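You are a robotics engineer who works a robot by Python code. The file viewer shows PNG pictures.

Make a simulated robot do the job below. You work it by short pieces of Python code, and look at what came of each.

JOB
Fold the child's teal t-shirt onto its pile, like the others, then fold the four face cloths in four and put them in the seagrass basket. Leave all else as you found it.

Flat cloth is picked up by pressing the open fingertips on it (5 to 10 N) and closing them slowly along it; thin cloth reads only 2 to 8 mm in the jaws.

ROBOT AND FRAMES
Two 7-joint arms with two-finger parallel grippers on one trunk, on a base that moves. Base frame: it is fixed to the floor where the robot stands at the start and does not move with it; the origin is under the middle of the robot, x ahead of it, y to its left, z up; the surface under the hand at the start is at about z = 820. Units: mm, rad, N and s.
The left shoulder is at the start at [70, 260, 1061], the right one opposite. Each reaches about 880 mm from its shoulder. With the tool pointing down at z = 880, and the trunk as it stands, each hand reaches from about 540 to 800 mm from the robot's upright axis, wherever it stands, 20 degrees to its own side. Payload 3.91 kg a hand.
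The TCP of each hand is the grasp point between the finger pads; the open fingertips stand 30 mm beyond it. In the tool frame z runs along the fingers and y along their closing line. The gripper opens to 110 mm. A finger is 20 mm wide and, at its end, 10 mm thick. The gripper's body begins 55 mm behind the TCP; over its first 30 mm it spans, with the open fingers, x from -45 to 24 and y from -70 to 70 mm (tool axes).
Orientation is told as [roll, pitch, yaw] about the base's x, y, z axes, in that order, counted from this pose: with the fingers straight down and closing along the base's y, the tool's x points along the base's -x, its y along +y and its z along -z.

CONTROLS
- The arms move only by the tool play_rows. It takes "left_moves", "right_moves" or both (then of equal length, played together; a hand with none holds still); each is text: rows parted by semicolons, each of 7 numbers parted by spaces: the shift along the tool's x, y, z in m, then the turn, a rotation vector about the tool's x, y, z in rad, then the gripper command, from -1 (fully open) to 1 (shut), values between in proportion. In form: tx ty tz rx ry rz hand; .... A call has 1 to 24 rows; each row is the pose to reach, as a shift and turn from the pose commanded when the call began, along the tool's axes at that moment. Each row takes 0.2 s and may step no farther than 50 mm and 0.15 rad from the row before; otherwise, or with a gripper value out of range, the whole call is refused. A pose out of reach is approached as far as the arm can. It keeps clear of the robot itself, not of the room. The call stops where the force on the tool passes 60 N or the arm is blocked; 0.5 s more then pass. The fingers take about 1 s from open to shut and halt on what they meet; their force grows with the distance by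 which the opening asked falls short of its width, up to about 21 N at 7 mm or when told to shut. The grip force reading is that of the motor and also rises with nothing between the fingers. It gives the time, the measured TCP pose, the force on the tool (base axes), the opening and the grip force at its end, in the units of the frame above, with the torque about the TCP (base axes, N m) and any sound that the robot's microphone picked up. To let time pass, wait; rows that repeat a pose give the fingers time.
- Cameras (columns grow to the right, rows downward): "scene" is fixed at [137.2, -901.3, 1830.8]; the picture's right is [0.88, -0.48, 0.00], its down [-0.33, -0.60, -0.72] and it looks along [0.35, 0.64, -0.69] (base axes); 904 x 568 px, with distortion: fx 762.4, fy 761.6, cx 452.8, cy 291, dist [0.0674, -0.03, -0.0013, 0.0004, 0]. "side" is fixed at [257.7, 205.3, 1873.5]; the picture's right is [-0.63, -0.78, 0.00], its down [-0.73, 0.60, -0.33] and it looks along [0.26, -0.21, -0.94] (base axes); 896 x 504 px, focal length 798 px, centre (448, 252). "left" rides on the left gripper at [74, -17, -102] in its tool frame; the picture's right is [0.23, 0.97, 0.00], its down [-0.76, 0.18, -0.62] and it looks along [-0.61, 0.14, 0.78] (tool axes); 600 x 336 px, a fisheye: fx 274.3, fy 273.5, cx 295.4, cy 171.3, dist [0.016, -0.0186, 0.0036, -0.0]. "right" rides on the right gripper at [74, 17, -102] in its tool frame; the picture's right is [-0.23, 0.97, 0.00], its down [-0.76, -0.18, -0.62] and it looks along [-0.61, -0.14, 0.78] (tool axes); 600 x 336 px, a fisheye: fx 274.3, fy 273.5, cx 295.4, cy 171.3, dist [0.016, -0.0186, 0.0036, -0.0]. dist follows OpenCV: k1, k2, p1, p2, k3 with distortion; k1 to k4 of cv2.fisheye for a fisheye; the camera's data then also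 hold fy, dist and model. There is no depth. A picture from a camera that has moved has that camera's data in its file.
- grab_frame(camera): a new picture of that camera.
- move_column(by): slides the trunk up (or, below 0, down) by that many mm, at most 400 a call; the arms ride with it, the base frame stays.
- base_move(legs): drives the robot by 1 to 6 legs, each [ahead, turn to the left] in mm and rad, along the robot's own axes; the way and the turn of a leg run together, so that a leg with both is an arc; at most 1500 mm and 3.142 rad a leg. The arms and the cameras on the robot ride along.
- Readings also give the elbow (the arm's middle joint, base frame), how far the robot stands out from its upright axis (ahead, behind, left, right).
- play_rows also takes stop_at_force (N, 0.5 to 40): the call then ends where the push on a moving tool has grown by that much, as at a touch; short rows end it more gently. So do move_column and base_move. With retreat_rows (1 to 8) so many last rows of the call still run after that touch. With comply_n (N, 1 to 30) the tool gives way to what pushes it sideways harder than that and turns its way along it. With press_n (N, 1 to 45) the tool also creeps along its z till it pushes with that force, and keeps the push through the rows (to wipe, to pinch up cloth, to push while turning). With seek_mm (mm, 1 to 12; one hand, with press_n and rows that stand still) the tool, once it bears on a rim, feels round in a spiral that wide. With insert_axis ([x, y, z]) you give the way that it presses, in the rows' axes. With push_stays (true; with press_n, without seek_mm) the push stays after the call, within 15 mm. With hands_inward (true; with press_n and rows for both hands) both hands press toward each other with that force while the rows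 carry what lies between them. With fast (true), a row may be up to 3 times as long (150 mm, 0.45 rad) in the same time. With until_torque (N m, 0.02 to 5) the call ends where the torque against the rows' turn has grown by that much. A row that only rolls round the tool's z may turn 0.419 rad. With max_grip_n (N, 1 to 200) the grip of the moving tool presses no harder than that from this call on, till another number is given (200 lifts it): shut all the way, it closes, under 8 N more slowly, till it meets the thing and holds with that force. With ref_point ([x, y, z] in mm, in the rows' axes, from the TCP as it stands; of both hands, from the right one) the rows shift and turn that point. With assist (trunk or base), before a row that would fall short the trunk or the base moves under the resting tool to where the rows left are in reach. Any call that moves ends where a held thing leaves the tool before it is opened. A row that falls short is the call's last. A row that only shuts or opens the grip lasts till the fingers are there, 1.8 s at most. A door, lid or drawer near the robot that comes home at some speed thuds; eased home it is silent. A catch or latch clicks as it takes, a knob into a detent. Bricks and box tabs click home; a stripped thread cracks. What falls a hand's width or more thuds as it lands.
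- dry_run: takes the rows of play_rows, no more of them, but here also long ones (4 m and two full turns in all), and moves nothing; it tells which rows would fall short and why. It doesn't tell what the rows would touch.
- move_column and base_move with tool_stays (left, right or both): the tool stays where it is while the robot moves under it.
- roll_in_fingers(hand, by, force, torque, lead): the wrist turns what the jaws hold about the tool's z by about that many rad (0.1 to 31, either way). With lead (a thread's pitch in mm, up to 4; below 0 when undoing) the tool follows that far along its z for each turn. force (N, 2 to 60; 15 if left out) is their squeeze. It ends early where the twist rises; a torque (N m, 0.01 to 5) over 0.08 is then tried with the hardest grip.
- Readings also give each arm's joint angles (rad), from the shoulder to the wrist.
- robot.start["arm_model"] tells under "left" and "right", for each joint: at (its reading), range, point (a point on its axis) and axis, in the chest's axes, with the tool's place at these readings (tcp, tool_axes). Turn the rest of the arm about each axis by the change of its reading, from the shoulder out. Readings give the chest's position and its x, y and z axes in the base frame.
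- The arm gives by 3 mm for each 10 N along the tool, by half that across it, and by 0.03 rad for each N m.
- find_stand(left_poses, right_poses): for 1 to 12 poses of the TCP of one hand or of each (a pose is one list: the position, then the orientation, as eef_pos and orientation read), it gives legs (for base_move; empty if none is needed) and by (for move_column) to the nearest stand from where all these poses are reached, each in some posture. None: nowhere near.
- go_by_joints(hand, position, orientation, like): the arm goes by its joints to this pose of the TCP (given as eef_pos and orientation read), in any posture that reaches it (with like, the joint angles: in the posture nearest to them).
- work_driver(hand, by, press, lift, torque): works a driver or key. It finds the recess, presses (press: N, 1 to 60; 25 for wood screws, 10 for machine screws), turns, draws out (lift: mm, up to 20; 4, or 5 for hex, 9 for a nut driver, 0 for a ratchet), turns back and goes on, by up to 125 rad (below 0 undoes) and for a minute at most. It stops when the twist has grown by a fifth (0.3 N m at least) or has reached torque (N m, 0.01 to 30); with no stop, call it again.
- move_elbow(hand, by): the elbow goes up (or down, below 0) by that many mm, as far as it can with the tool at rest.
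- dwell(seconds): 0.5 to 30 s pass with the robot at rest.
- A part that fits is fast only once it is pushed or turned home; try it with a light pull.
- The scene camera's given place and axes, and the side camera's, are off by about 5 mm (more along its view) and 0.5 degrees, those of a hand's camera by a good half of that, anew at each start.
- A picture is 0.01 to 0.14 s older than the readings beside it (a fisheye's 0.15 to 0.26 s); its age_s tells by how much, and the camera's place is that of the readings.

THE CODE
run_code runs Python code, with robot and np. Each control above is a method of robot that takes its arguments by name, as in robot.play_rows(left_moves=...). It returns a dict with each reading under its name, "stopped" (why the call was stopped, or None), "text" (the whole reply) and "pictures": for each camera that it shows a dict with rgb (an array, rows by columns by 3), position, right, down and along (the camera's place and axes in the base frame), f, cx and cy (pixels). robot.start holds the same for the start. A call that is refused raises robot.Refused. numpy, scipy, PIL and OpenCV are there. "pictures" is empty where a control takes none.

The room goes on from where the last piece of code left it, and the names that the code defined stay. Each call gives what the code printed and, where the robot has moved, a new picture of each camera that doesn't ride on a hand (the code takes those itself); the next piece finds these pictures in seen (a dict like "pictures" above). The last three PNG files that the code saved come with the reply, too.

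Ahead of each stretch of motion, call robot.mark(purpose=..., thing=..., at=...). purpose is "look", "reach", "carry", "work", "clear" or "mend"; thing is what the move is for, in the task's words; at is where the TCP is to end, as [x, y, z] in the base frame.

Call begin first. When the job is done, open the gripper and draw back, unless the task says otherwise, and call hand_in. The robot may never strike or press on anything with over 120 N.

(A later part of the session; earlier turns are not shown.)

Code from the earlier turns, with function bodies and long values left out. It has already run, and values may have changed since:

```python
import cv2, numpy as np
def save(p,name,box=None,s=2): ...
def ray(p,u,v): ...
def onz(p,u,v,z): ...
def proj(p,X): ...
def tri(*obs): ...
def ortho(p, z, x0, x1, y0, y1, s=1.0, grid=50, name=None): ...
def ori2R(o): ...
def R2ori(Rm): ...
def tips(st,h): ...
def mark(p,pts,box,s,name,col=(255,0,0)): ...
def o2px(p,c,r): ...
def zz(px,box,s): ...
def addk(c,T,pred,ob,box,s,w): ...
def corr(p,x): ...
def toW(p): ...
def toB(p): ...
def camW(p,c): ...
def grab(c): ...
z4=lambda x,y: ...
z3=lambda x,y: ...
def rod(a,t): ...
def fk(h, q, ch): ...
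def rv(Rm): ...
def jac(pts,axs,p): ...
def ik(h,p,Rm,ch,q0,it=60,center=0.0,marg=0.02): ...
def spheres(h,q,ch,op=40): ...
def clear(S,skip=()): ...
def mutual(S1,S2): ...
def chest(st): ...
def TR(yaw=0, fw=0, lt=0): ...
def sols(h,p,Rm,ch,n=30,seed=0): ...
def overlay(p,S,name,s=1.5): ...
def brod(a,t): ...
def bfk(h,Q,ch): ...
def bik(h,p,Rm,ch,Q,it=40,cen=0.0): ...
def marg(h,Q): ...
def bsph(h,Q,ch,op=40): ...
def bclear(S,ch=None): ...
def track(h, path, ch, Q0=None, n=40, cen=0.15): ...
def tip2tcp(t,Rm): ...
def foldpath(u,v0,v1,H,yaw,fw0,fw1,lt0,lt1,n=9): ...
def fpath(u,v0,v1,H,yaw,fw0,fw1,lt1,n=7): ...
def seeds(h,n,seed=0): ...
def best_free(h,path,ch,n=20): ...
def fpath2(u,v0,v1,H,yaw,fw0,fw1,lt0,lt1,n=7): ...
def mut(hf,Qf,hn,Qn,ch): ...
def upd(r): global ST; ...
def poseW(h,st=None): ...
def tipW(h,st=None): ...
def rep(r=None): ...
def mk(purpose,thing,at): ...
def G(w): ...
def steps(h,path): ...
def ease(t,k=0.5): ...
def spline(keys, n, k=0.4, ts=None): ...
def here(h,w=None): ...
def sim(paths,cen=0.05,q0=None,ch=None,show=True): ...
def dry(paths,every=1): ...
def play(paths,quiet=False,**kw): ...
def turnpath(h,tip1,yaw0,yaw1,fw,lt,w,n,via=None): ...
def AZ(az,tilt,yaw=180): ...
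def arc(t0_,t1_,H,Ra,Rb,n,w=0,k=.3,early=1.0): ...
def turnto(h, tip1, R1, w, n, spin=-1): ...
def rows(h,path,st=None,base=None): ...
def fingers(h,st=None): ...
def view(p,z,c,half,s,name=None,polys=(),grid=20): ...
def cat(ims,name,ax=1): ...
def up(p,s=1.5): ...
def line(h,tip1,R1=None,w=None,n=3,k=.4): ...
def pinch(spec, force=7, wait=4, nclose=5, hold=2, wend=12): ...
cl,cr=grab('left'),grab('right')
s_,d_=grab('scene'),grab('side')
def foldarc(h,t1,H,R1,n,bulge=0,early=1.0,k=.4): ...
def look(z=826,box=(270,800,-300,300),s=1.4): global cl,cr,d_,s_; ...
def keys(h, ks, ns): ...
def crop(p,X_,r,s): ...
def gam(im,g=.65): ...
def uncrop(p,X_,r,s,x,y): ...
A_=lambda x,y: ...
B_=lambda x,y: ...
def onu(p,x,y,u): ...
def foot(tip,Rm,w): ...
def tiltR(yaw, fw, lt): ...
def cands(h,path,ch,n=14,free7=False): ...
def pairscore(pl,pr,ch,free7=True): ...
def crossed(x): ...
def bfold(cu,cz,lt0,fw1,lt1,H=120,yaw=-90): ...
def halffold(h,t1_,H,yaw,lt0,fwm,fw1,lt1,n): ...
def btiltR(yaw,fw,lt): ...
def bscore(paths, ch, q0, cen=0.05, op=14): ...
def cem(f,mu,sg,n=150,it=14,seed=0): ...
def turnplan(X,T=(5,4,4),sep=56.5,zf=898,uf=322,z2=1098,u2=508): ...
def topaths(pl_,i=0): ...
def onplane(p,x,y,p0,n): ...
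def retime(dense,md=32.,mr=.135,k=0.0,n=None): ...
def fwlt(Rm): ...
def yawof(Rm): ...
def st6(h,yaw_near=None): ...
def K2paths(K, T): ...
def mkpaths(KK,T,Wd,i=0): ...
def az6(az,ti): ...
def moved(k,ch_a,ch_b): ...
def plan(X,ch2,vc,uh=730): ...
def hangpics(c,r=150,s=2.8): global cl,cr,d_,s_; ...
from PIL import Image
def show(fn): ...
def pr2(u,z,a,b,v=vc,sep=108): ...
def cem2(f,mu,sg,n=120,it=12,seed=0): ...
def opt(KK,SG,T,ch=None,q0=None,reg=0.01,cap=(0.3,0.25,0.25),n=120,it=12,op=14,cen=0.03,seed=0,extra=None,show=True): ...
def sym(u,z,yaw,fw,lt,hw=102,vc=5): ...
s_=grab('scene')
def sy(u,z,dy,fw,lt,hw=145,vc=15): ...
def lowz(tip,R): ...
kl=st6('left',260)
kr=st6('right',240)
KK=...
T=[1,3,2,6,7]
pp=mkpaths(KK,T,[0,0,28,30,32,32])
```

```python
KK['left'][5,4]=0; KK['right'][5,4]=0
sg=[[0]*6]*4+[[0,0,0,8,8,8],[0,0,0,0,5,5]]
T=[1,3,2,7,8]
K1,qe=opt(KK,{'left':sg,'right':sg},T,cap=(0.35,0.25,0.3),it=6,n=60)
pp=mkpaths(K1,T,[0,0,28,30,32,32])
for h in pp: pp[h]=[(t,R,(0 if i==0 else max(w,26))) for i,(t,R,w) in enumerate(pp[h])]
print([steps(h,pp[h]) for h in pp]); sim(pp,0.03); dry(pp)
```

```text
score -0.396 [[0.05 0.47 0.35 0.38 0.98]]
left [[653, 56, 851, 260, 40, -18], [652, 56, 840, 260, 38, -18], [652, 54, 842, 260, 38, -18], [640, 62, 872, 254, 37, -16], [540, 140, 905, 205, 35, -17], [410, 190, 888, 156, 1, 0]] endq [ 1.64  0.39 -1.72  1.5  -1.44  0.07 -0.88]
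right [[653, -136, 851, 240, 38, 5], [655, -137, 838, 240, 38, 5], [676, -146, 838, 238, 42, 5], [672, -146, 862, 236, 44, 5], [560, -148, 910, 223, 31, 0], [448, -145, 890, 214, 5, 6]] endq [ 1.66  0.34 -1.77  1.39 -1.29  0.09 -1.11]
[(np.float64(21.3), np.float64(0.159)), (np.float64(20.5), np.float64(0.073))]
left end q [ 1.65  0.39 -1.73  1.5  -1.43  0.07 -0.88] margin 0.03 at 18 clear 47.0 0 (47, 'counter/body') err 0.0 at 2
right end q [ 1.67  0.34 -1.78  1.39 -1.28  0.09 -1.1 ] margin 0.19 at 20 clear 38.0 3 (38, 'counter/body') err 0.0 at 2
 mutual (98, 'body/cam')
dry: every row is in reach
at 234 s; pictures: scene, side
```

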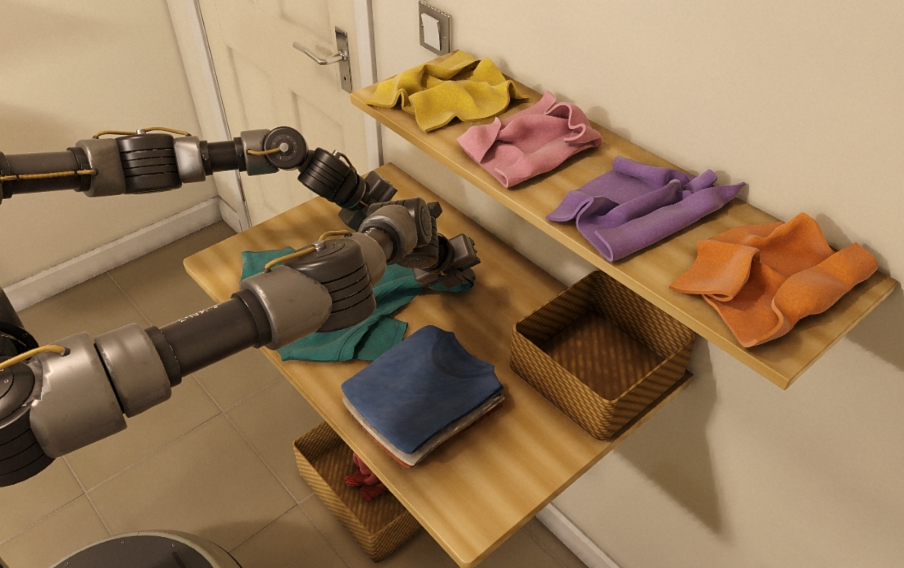

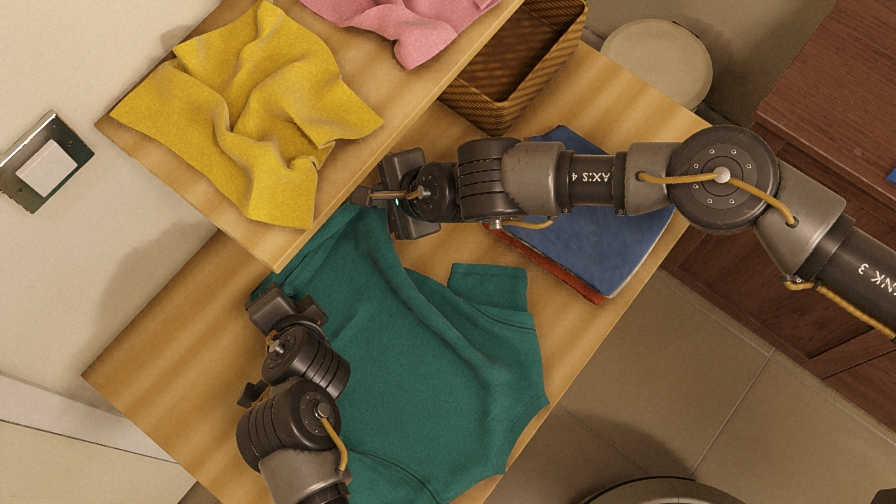

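```python
K1['left'][5,4:]=(4,-8)
T=[1,3,2,8,8]
pp=mkpaths(K1,T,[0,0,28,30,32,32])
for h in pp: pp[h]=[(t,R,(0 if i==0 else max(w,26))) for i,(t,R,w) in enumerate(pp[h])]
print([steps(h,pp[h]) for h in pp])
mk('reach','teal t-shirt sleeves',(408,194,918))
play(pp)
look(z=826,box=(200,800,-300,300),s=1.4)
cat([gam(np.array(view(cl,826,(410,195),70,6)),0.55),gam(np.array(view(cr,825,(450,-145),70,6)),0.55)],'c.png')
```

```text
[(np.float64(19.1), np.float64(0.143)), (np.float64(17.8), np.float64(0.075))]
t 239.2 stopped None chest [-162.6    9.  1190.5] -0.4
  left tip [410.4 190.8 889.4] z [ 0.06 -0.14 -0.99] y [-0.41 -0.91  0.1 ] op 31.3 gf 0.1 F [0.5 0.5 0.3] q [ 1.66  0.5  -1.77  1.61 -1.26  0.08 -0.86] (125, 'counter/finger')
  right tip [ 448.5 -144.2  890.6] z [ 0.08  0.09 -0.99] y [ 0.56 -0.83 -0.03] op 31.3 gf 0.1 F [-0.1 -0.3 -0.1] q [ 1.71  0.32 -1.88  1.4  -1.21  0.15 -1.07] (77, 'shelf/w5')
at 239 s; pictures: scene, side, a.png, b.png, c.png
```

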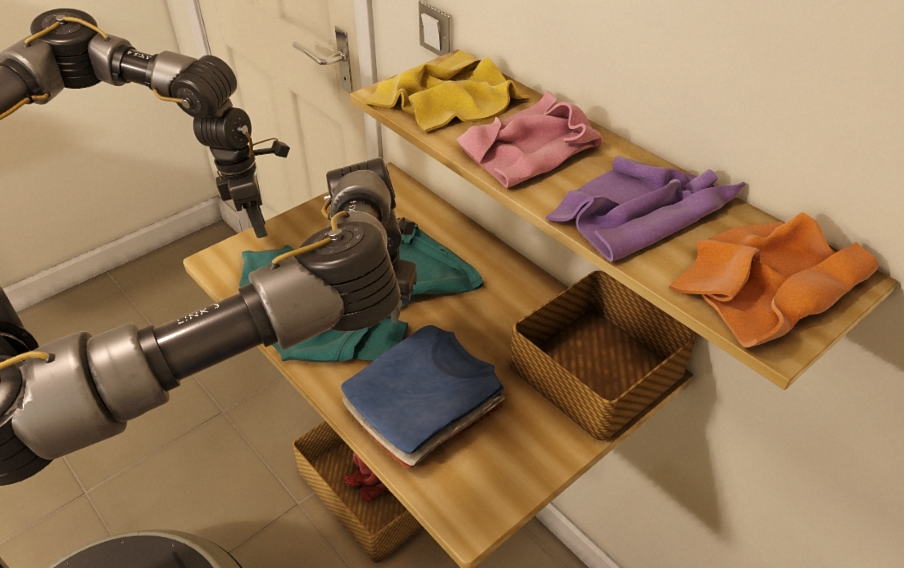

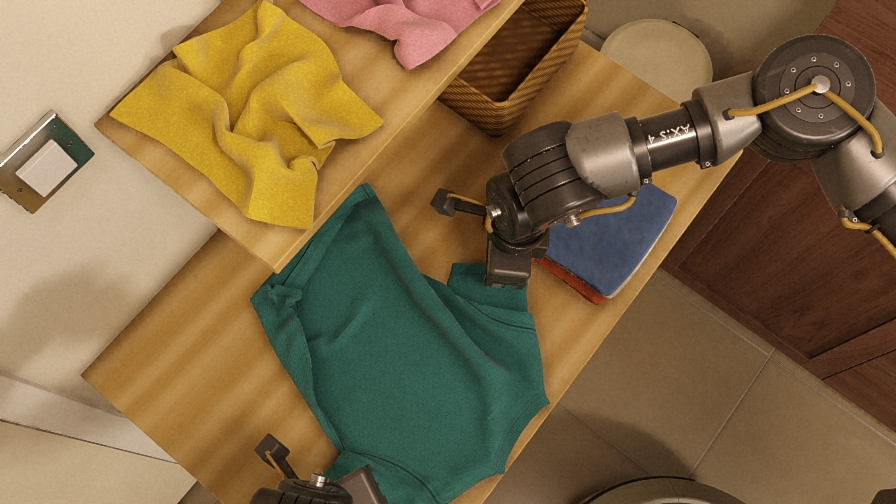

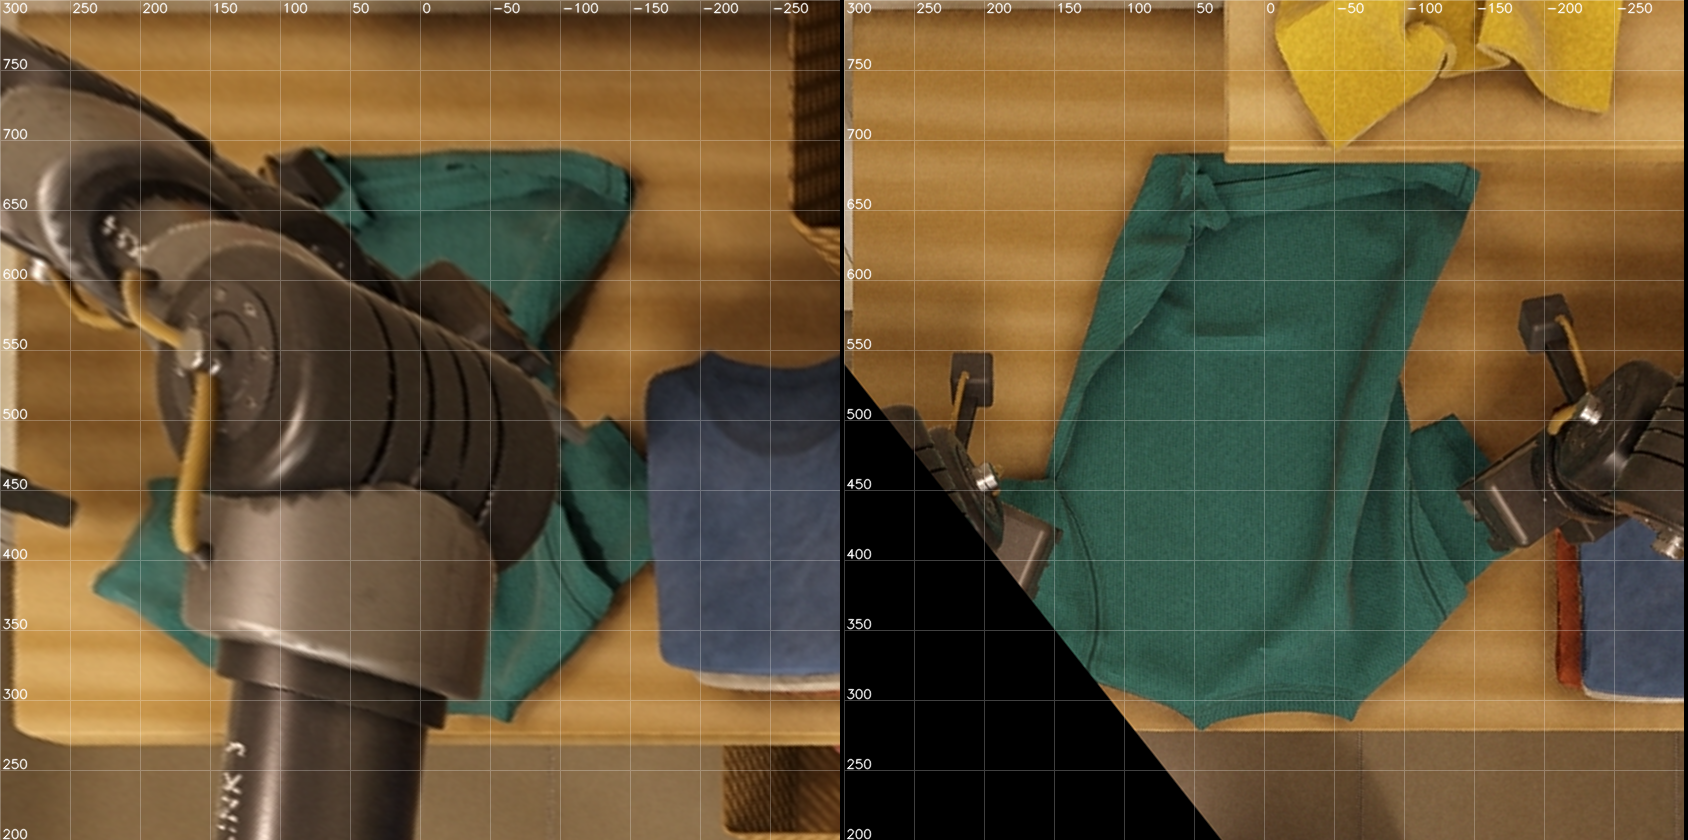

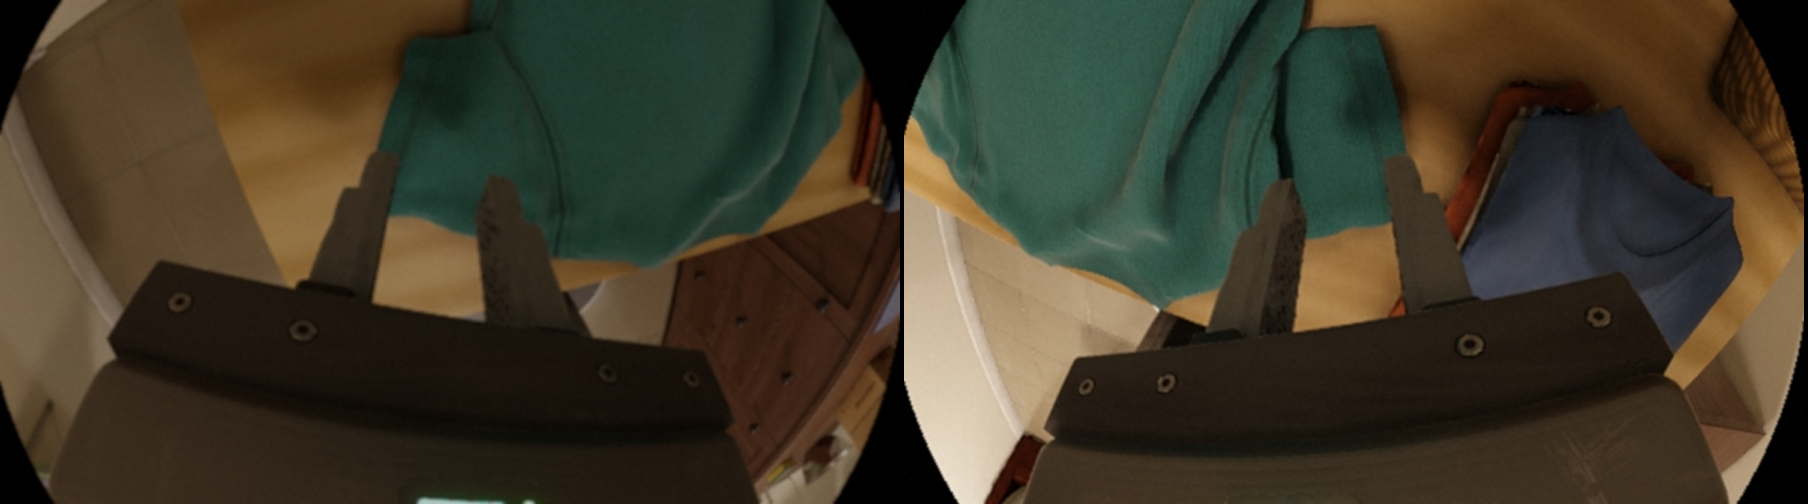

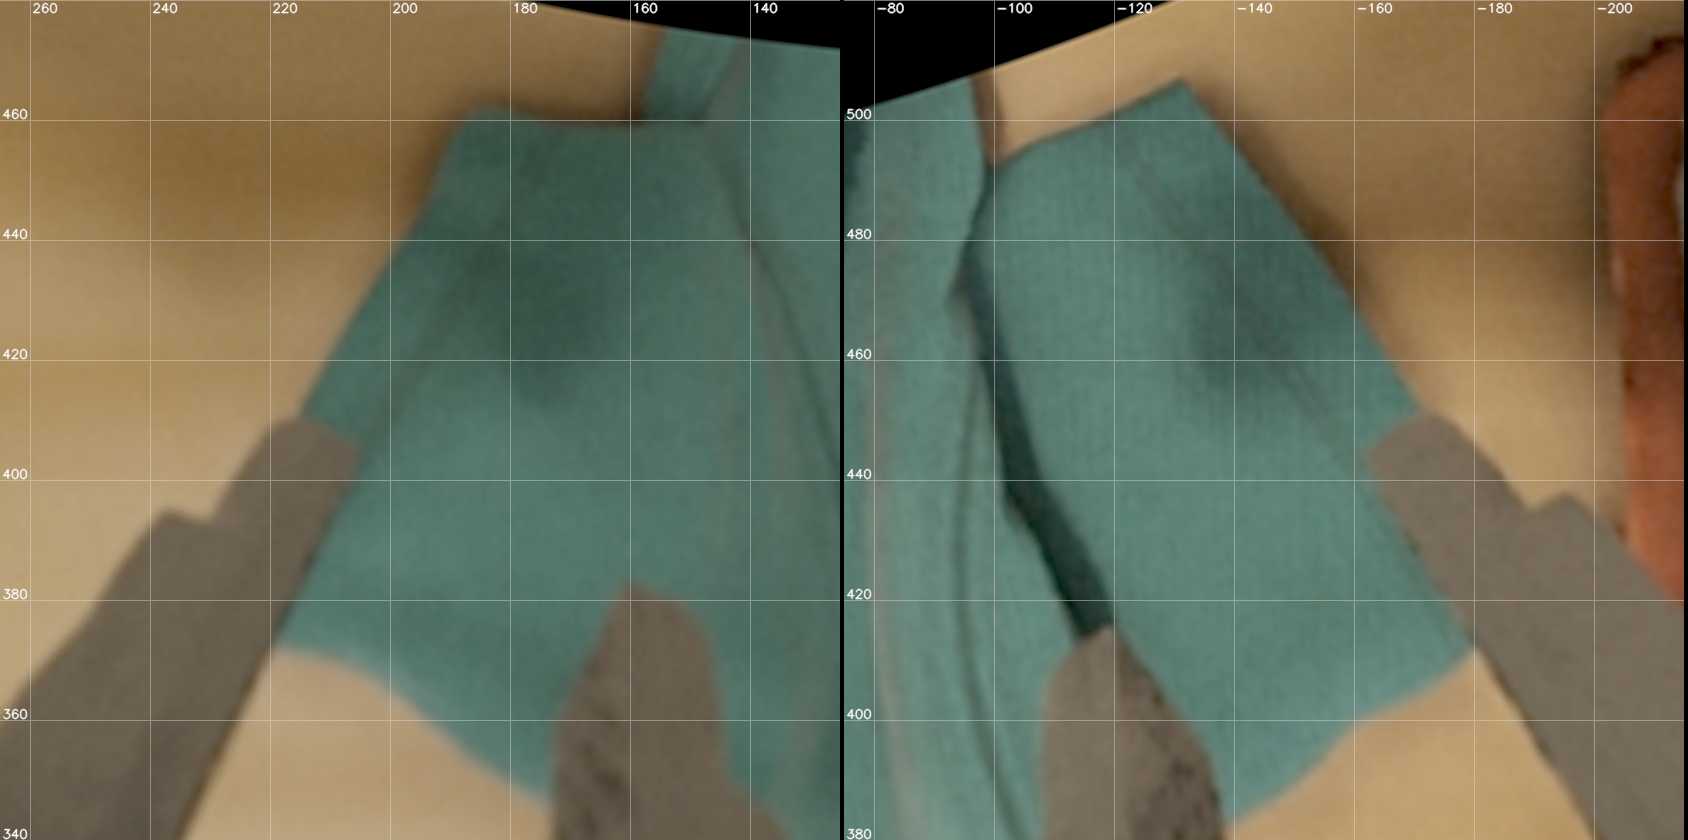

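```python
tl=np.array([406,192,832.]); tr=np.array([450,-146,832.])
pp={'left':line('left',tl,tiltR(153,2,-1),30,n=3),'right':line('right',tr,tiltR(213,2,1),30,n=3)}
print([steps(h,pp[h]) for h in pp]); dry(pp)
mk('reach','teal t-shirt sleeves',(405,192,862))
play(pp)
pinch({'left':1,'right':-1},force=7)
```

```text
[(np.float64(22.5), np.float64(0.054)), (np.float64(23.0), np.float64(0.036))]
dry: every row is in reach
t 240.3 stopped None chest [-162.7    8.3 1188.9] -0.4
  left tip [406.2 191.3 831.3] z [ 0.03 -0.02 -1.  ] y [-0.45 -0.89 -0.  ] op 31.3 gf 0.1 F [0.5 0.3 0. ] q [ 1.63  0.39 -1.92  1.54 -1.22  0.04 -0.88] (69, 'counter/finger')
  right tip [ 449.3 -146.6  830.8] z [ 0.04  0.02 -1.  ] y [ 0.54 -0.84  0.  ] op 31.3 gf 0.1 F [-0.2 -0.3  0. ] q [ 1.62  0.23 -1.95  1.26 -1.2   0.14 -1.1 ] (35, 'pile/body')
t 242.9 stopped None chest [-163.8    8.2 1188.8] -0.4
  left tip [400.4 179.4 822.6] z [ 0.04 -0.02 -1.  ] y [-0.45 -0.89 -0.  ] op 4.5 gf 20.5 F [0.7 1.3 6.2] q [ 1.61  0.37 -1.92  1.54 -1.21  0.02 -0.86] (60, 'counter/finger')
  right tip [ 443.5 -136.3  823. ] z [ 0.04  0.02 -1.  ] y [ 0.55 -0.84  0.01] op 3.6 gf 21.3 F [ 0.5 -1.7  8.4] q [ 1.61  0.21 -1.95  1.26 -1.2   0.12 -1.08] (29, 'pile/body')
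at 243 s; pictures: scene, side
```

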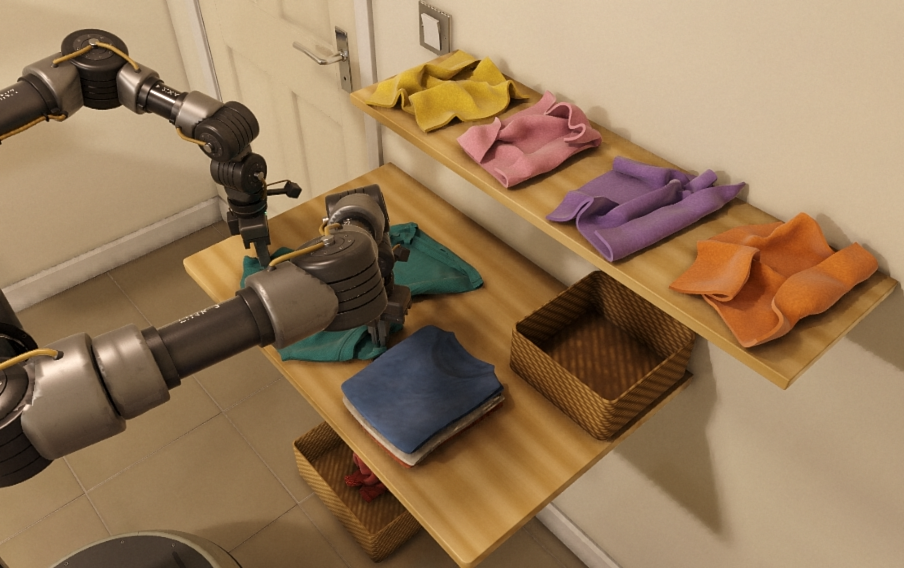

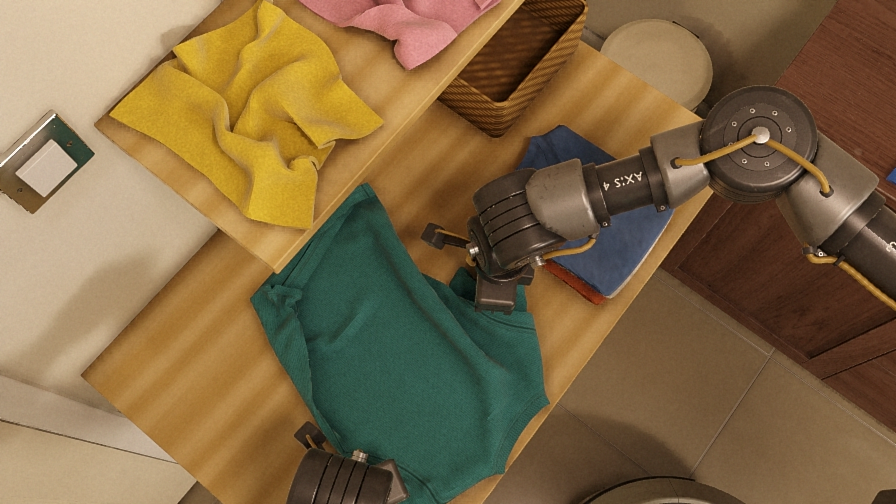

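```python
KK={'left':np.array([st6('left',153),[402,208,835,153,2,-6],[364,212,835,153,2,-8]],float),'right':np.array([st6('right',213),[415,-174,835,209,2,-2],[364,-178,835,207,2,-2]],float)}
pp=mkpaths(KK,[4,4],[0]*3); print([steps(h,pp[h]) for h in pp]); sim(pp,0.03)
mk('work','teal t-shirt sleeves',(363,216,865))
play(pp)
look(z=826,box=(200,800,-300,300),s=1.4)
```

```text
[(np.float64(14.1), np.float64(0.027)), (np.float64(15.0), np.float64(0.028))]
left end q [ 1.64  0.57 -1.92  1.77 -1.11  0.02 -0.85] margin 0.28 at 0 clear 79.0 0 (64, 'counter/finger') err 0.0 at 0
right end q [ 1.68  0.38 -1.98  1.71 -1.22  0.01 -0.72] margin 0.24 at 3 clear 33.0 0 (33, 'pile/body') err 0.0 at 0
 mutual (213, 'body/body')
t 245.1 stopped None chest [-162.6    8.4 1189.9] -0.4
  left tip [363.8 212.1 832.2] z [ 0.03 -0.14 -0.99] y [-0.46 -0.88  0.11] op 4.5 gf 20.7 F [0.9 0.1 0.2] q [ 1.6   0.58 -1.87  1.77 -1.15 -0.   -0.86] (69, 'counter/finger')
  right tip [ 363.7 -176.9  830.8] z [ 0.03 -0.03 -1.  ] y [ 0.45 -0.89  0.04] op 3.6 gf 20.7 F [-0.  -0.5  0.1] q [ 1.66  0.38 -1.96  1.71 -1.22 -0.   -0.74] (31, 'pile/finger')
at 245 s; pictures: scene, side, a.png, b.png
```

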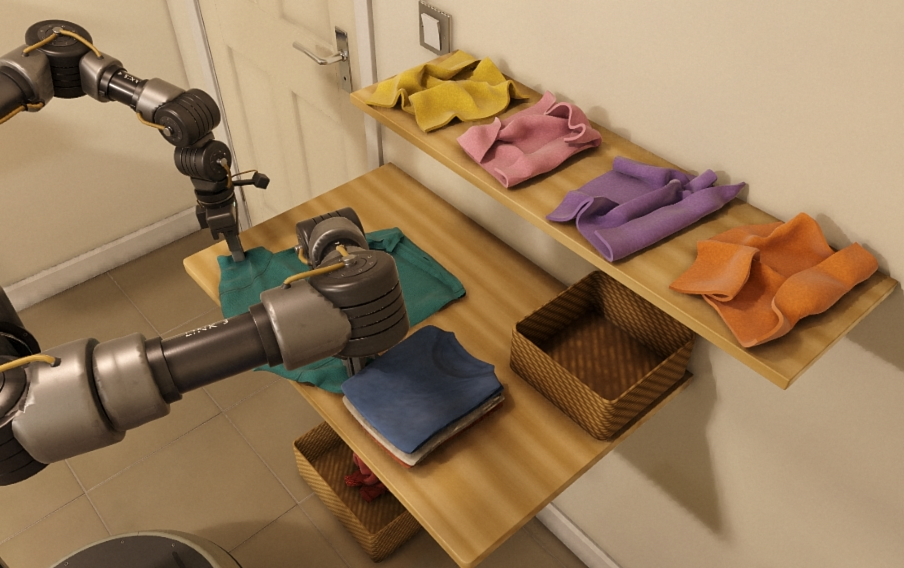

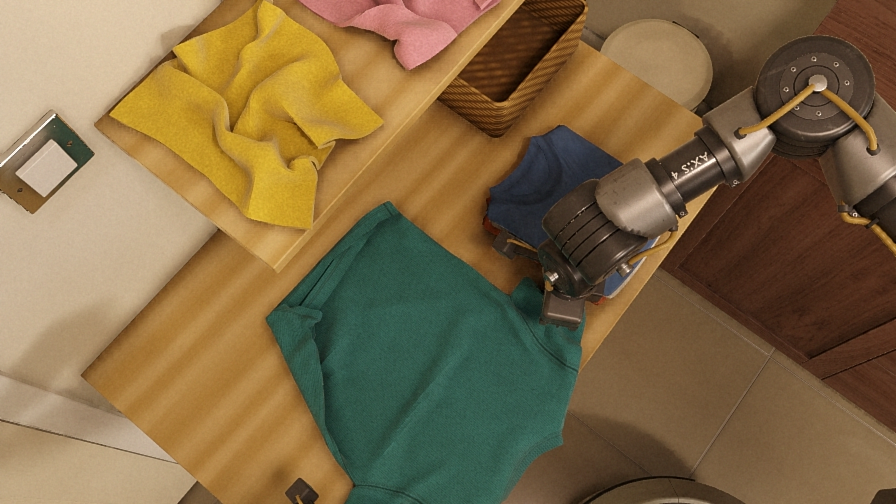

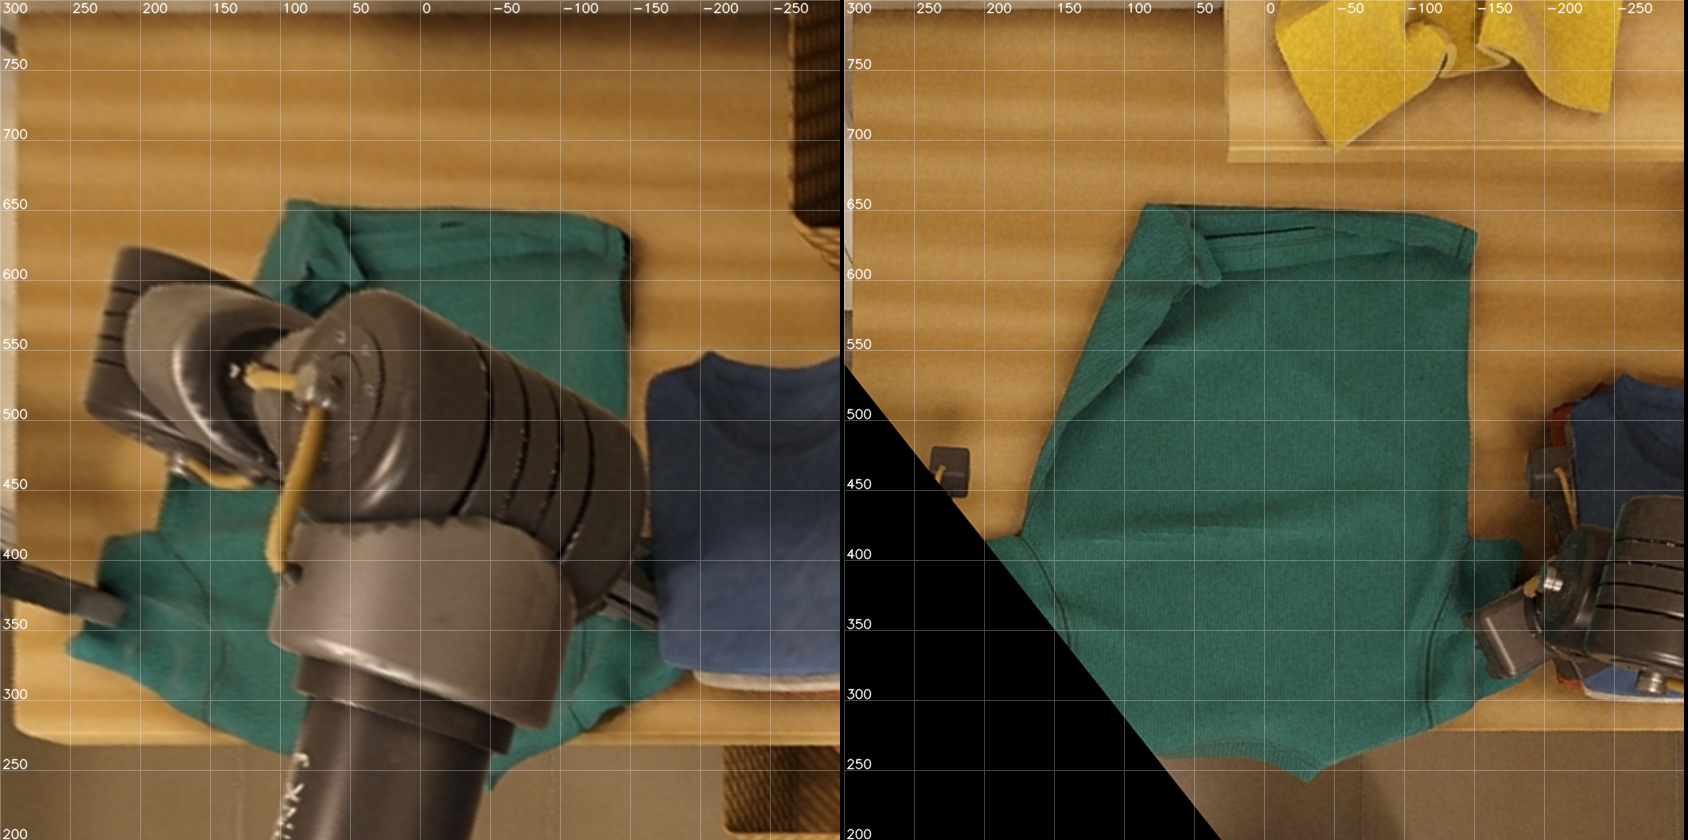

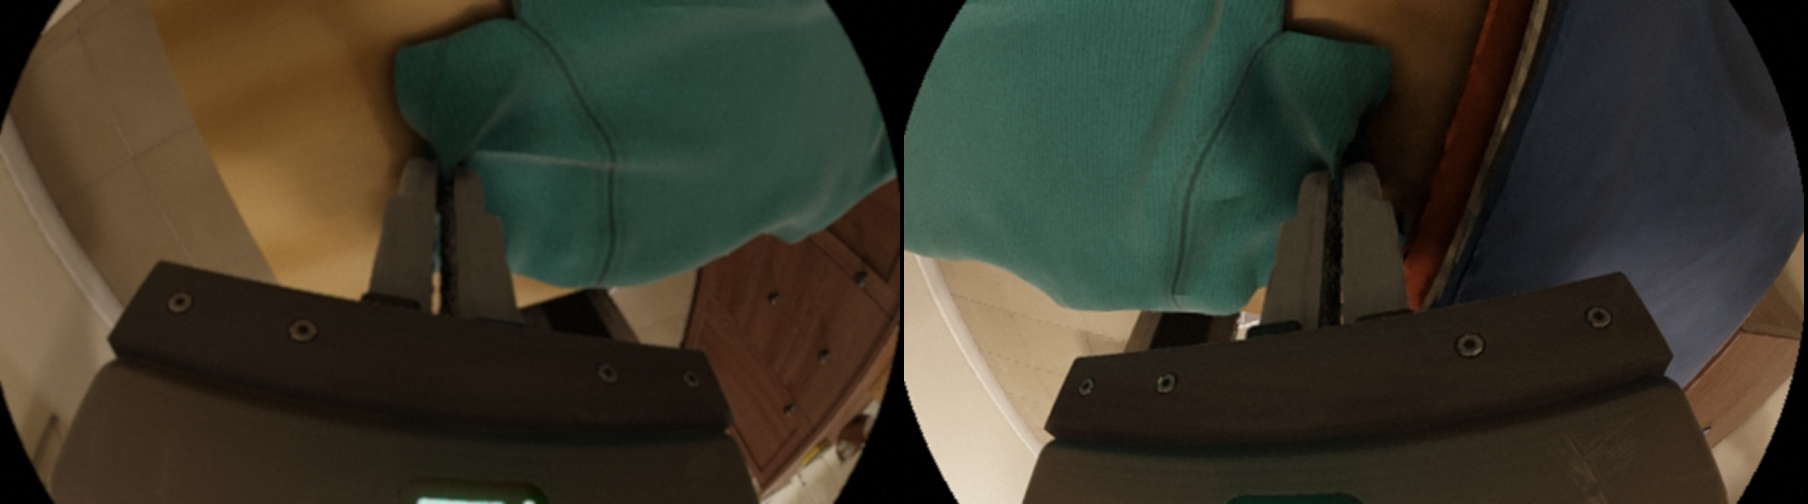

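```python
KK={'left':np.array([st6('left',153),[341,211,834,153,2,-8],[339,186,892,160,3,-8],[339,113,922,168,4,-4],[340,42,892,176,4,0],[341,14,848,180,4,0]],float),
    'right':np.array([st6('right',207),[340,-177,833,207,2,2],[340,-177,833,207,2,8],[340,-177,833,207,2,14],[340,-177,833,207,2,16],[340,-177,833,207,2,16]],float)}
pp=mkpaths(KK,[3,3,3,3,2],[0]*6); print([steps(h,pp[h]) for h in pp]); sim(pp,0.03); dry(pp)
```

```text
[(np.float64(30.2), np.float64(0.055)), (np.float64(11.5), np.float64(0.039))]
left end q [ 1.7  -0.01 -1.95  1.59 -1.19  0.05  0.04] margin 0.21 at 9 clear 82.0 0 (67, 'counter/finger') err 0.0 at 13
right end q [ 1.62  0.63 -1.94  1.87 -0.97  0.01 -0.84] margin 0.26 at 0 clear 20.0 11 (14, 'pile/finger') err 0.0 at 1
 mutual (85, 'body/body')
dry: every row is in reach
at 245 s; pictures: scene, side
```

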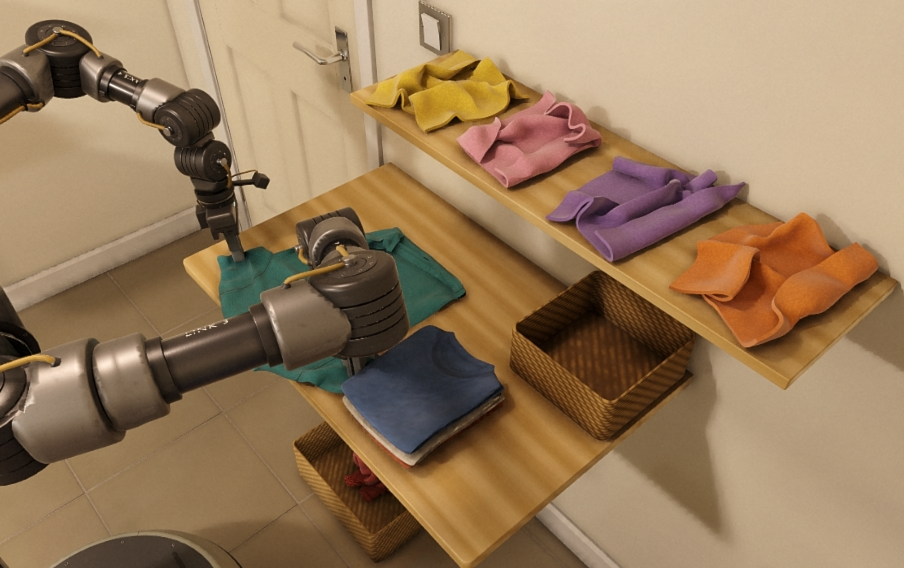

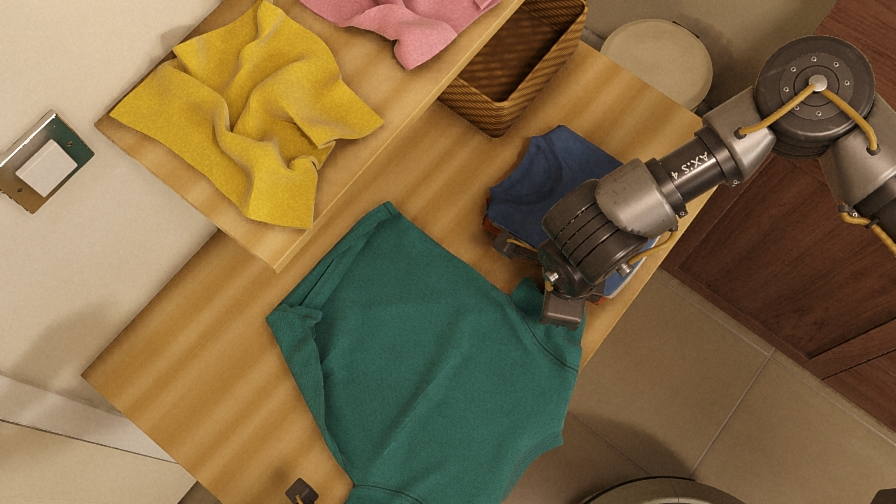

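```python
KK['right'][1:,5]=1; KK['left'][2:,3]=(155,158,162,165)
pp=mkpaths(KK,[3,3,3,3,2],[0]*6); sim(pp,0.03)
mk('work','teal t-shirt left sleeve',(339,14,878))
play(pp)
look(z=832,box=(200,700,-250,250),s=1.7)
```

```text
left end q [ 1.7  -0.02 -1.96  1.6  -1.18  0.05 -0.21] margin 0.22 at 9 clear 82.0 0 (67, 'counter/finger') err 0.0 at 13
right end q [ 1.71  0.42 -2.03  1.84 -1.13 -0.01 -0.66] margin 0.26 at 0 clear 29.0 0 (14, 'pile/finger') err 0.0 at 2
 mutual (57, 'body/body')
t 248.7 stopped None chest [-162.8    8.4 1189.7] -0.4
  left tip [340.7  13.8 847.2] z [ 0.07 -0.   -1.  ] y [-0.26 -0.96 -0.02] op 4.4 gf 20.5 F [0.4 0.2 0. ] q [ 1.69 -0.01 -1.94  1.59 -1.2   0.04 -0.22] (85, 'counter/finger')
  right tip [ 339.4 -177.1  832.9] z [ 0.04  0.01 -1.  ] y [ 0.45 -0.89  0.  ] op 3.6 gf 21.1 F [ 0.1 -0.2  0.1] q [ 1.66  0.44 -1.94  1.84 -1.21 -0.05 -0.67] (29, 'pile/finger')
at 249 s; pictures: scene, side, a.png, b.png
```

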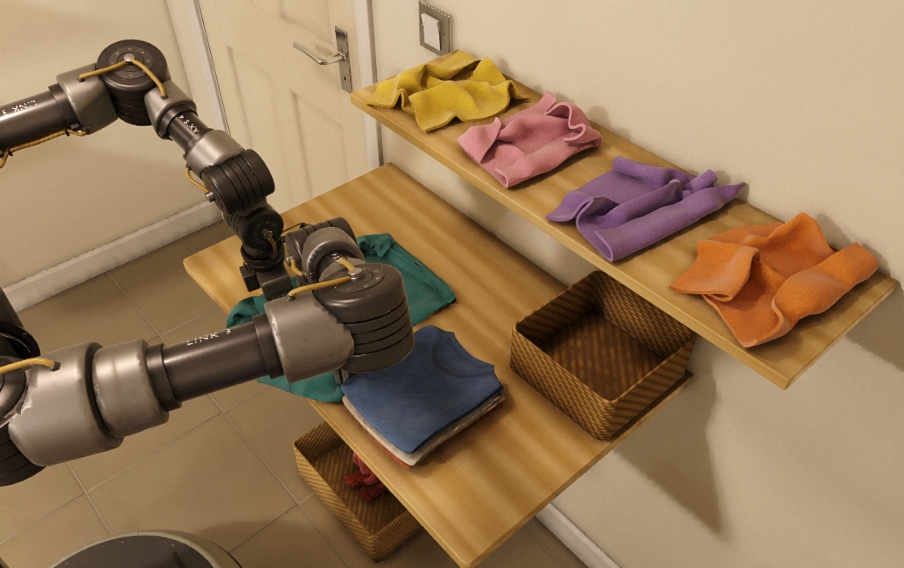

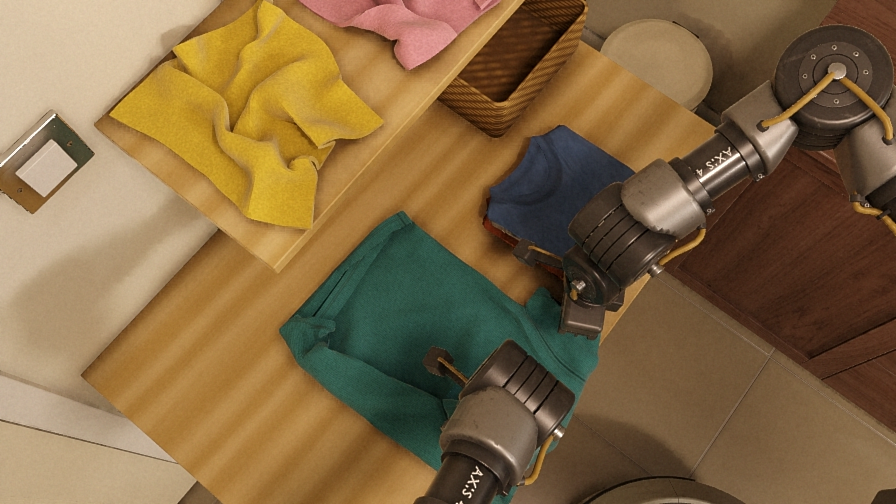

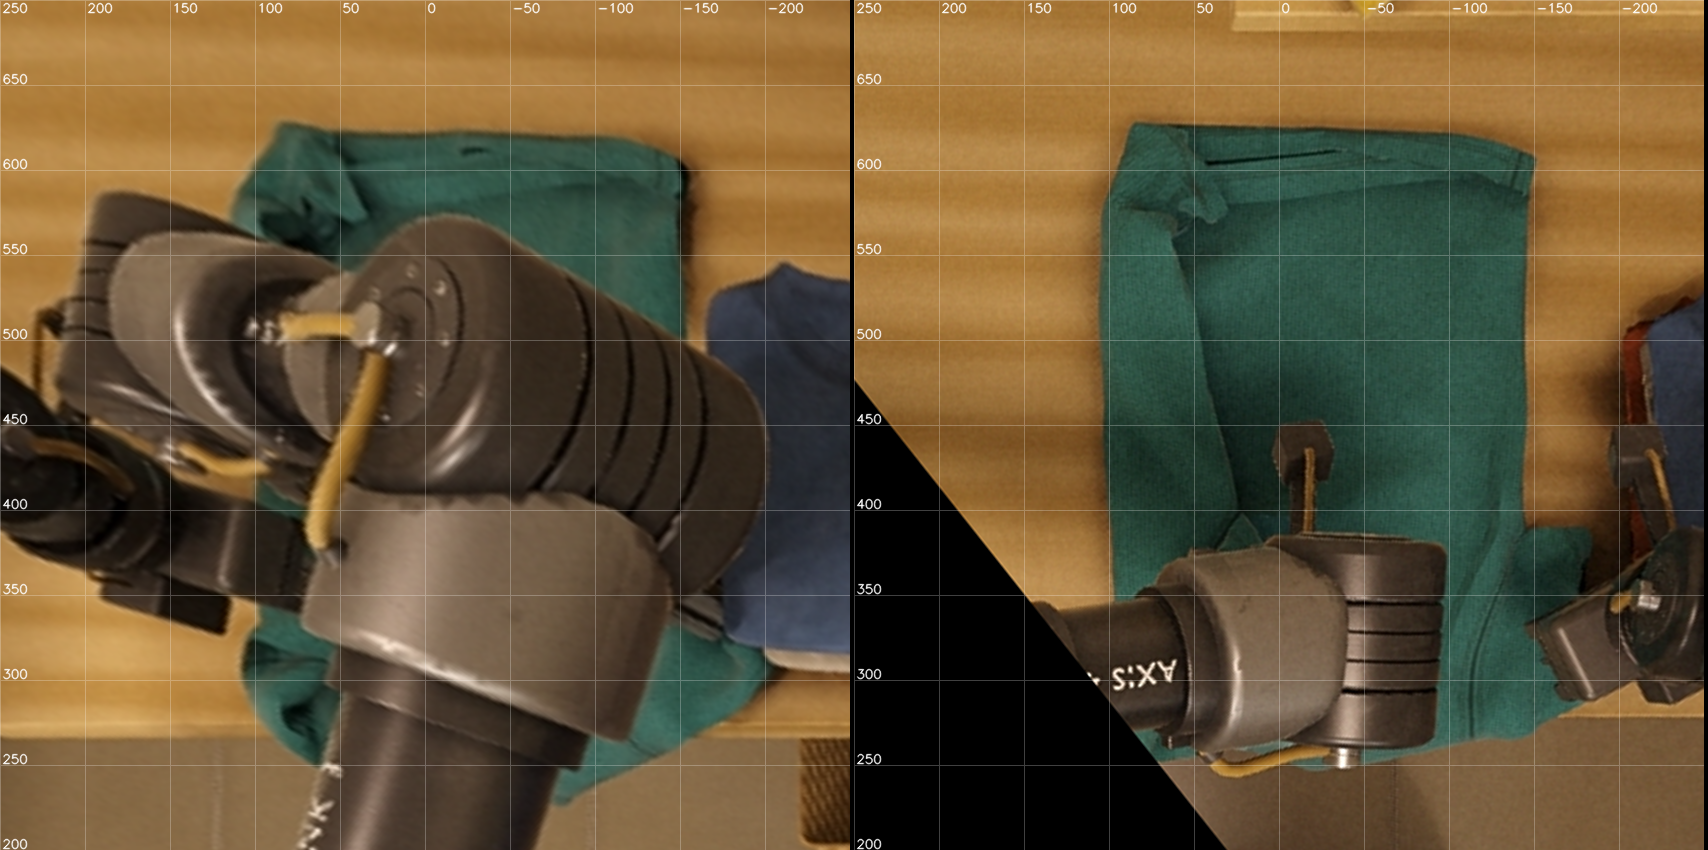

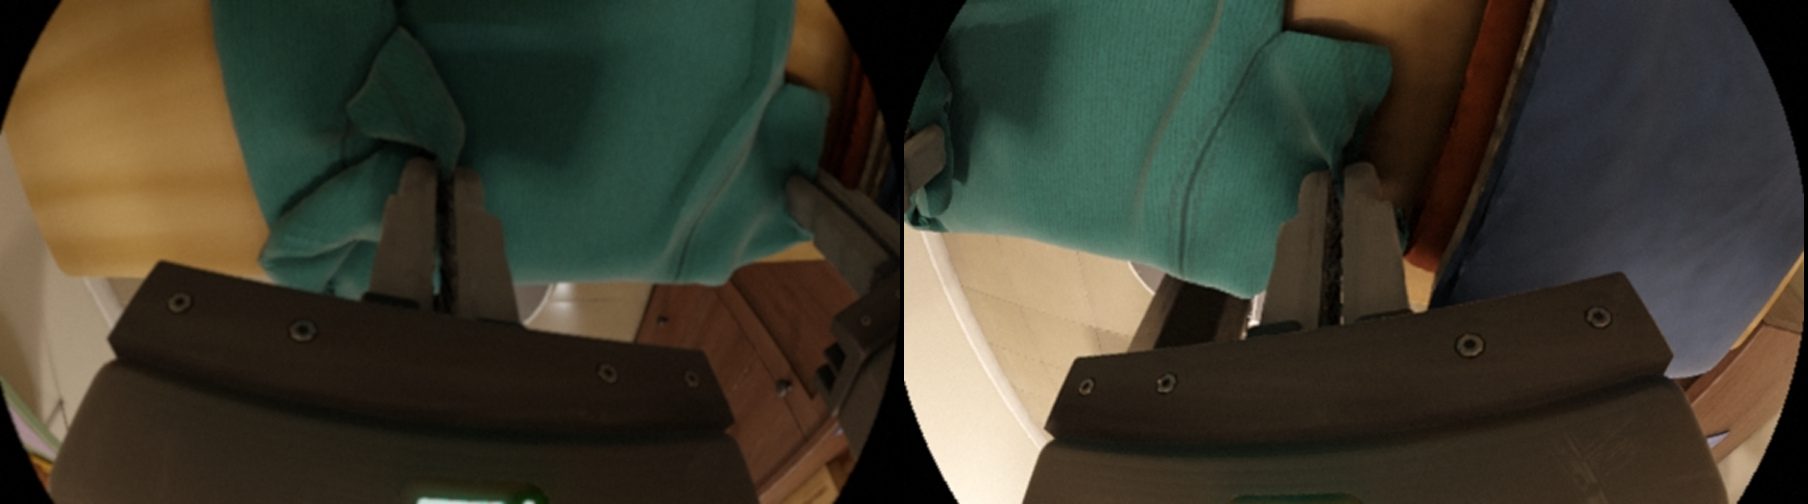

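```python
Image.fromarray(gam(s_['rgb'][270:410,210:360],0.55)).resize((1050,980),Image.LANCZOS).save('a.png')
Image.fromarray(np.hstack([cv2.resize(gam(cl['rgb'][0:220,130:350],0.5),None,fx=4,fy=4,interpolation=cv2.INTER_CUBIC),cv2.resize(gam(cr['rgb'][0:220,0:220],0.5),None,fx=4,fy=4,interpolation=cv2.INTER_CUBIC)])).save('b.png')
```

```text
at 249 s; pictures: a.png, b.png
```

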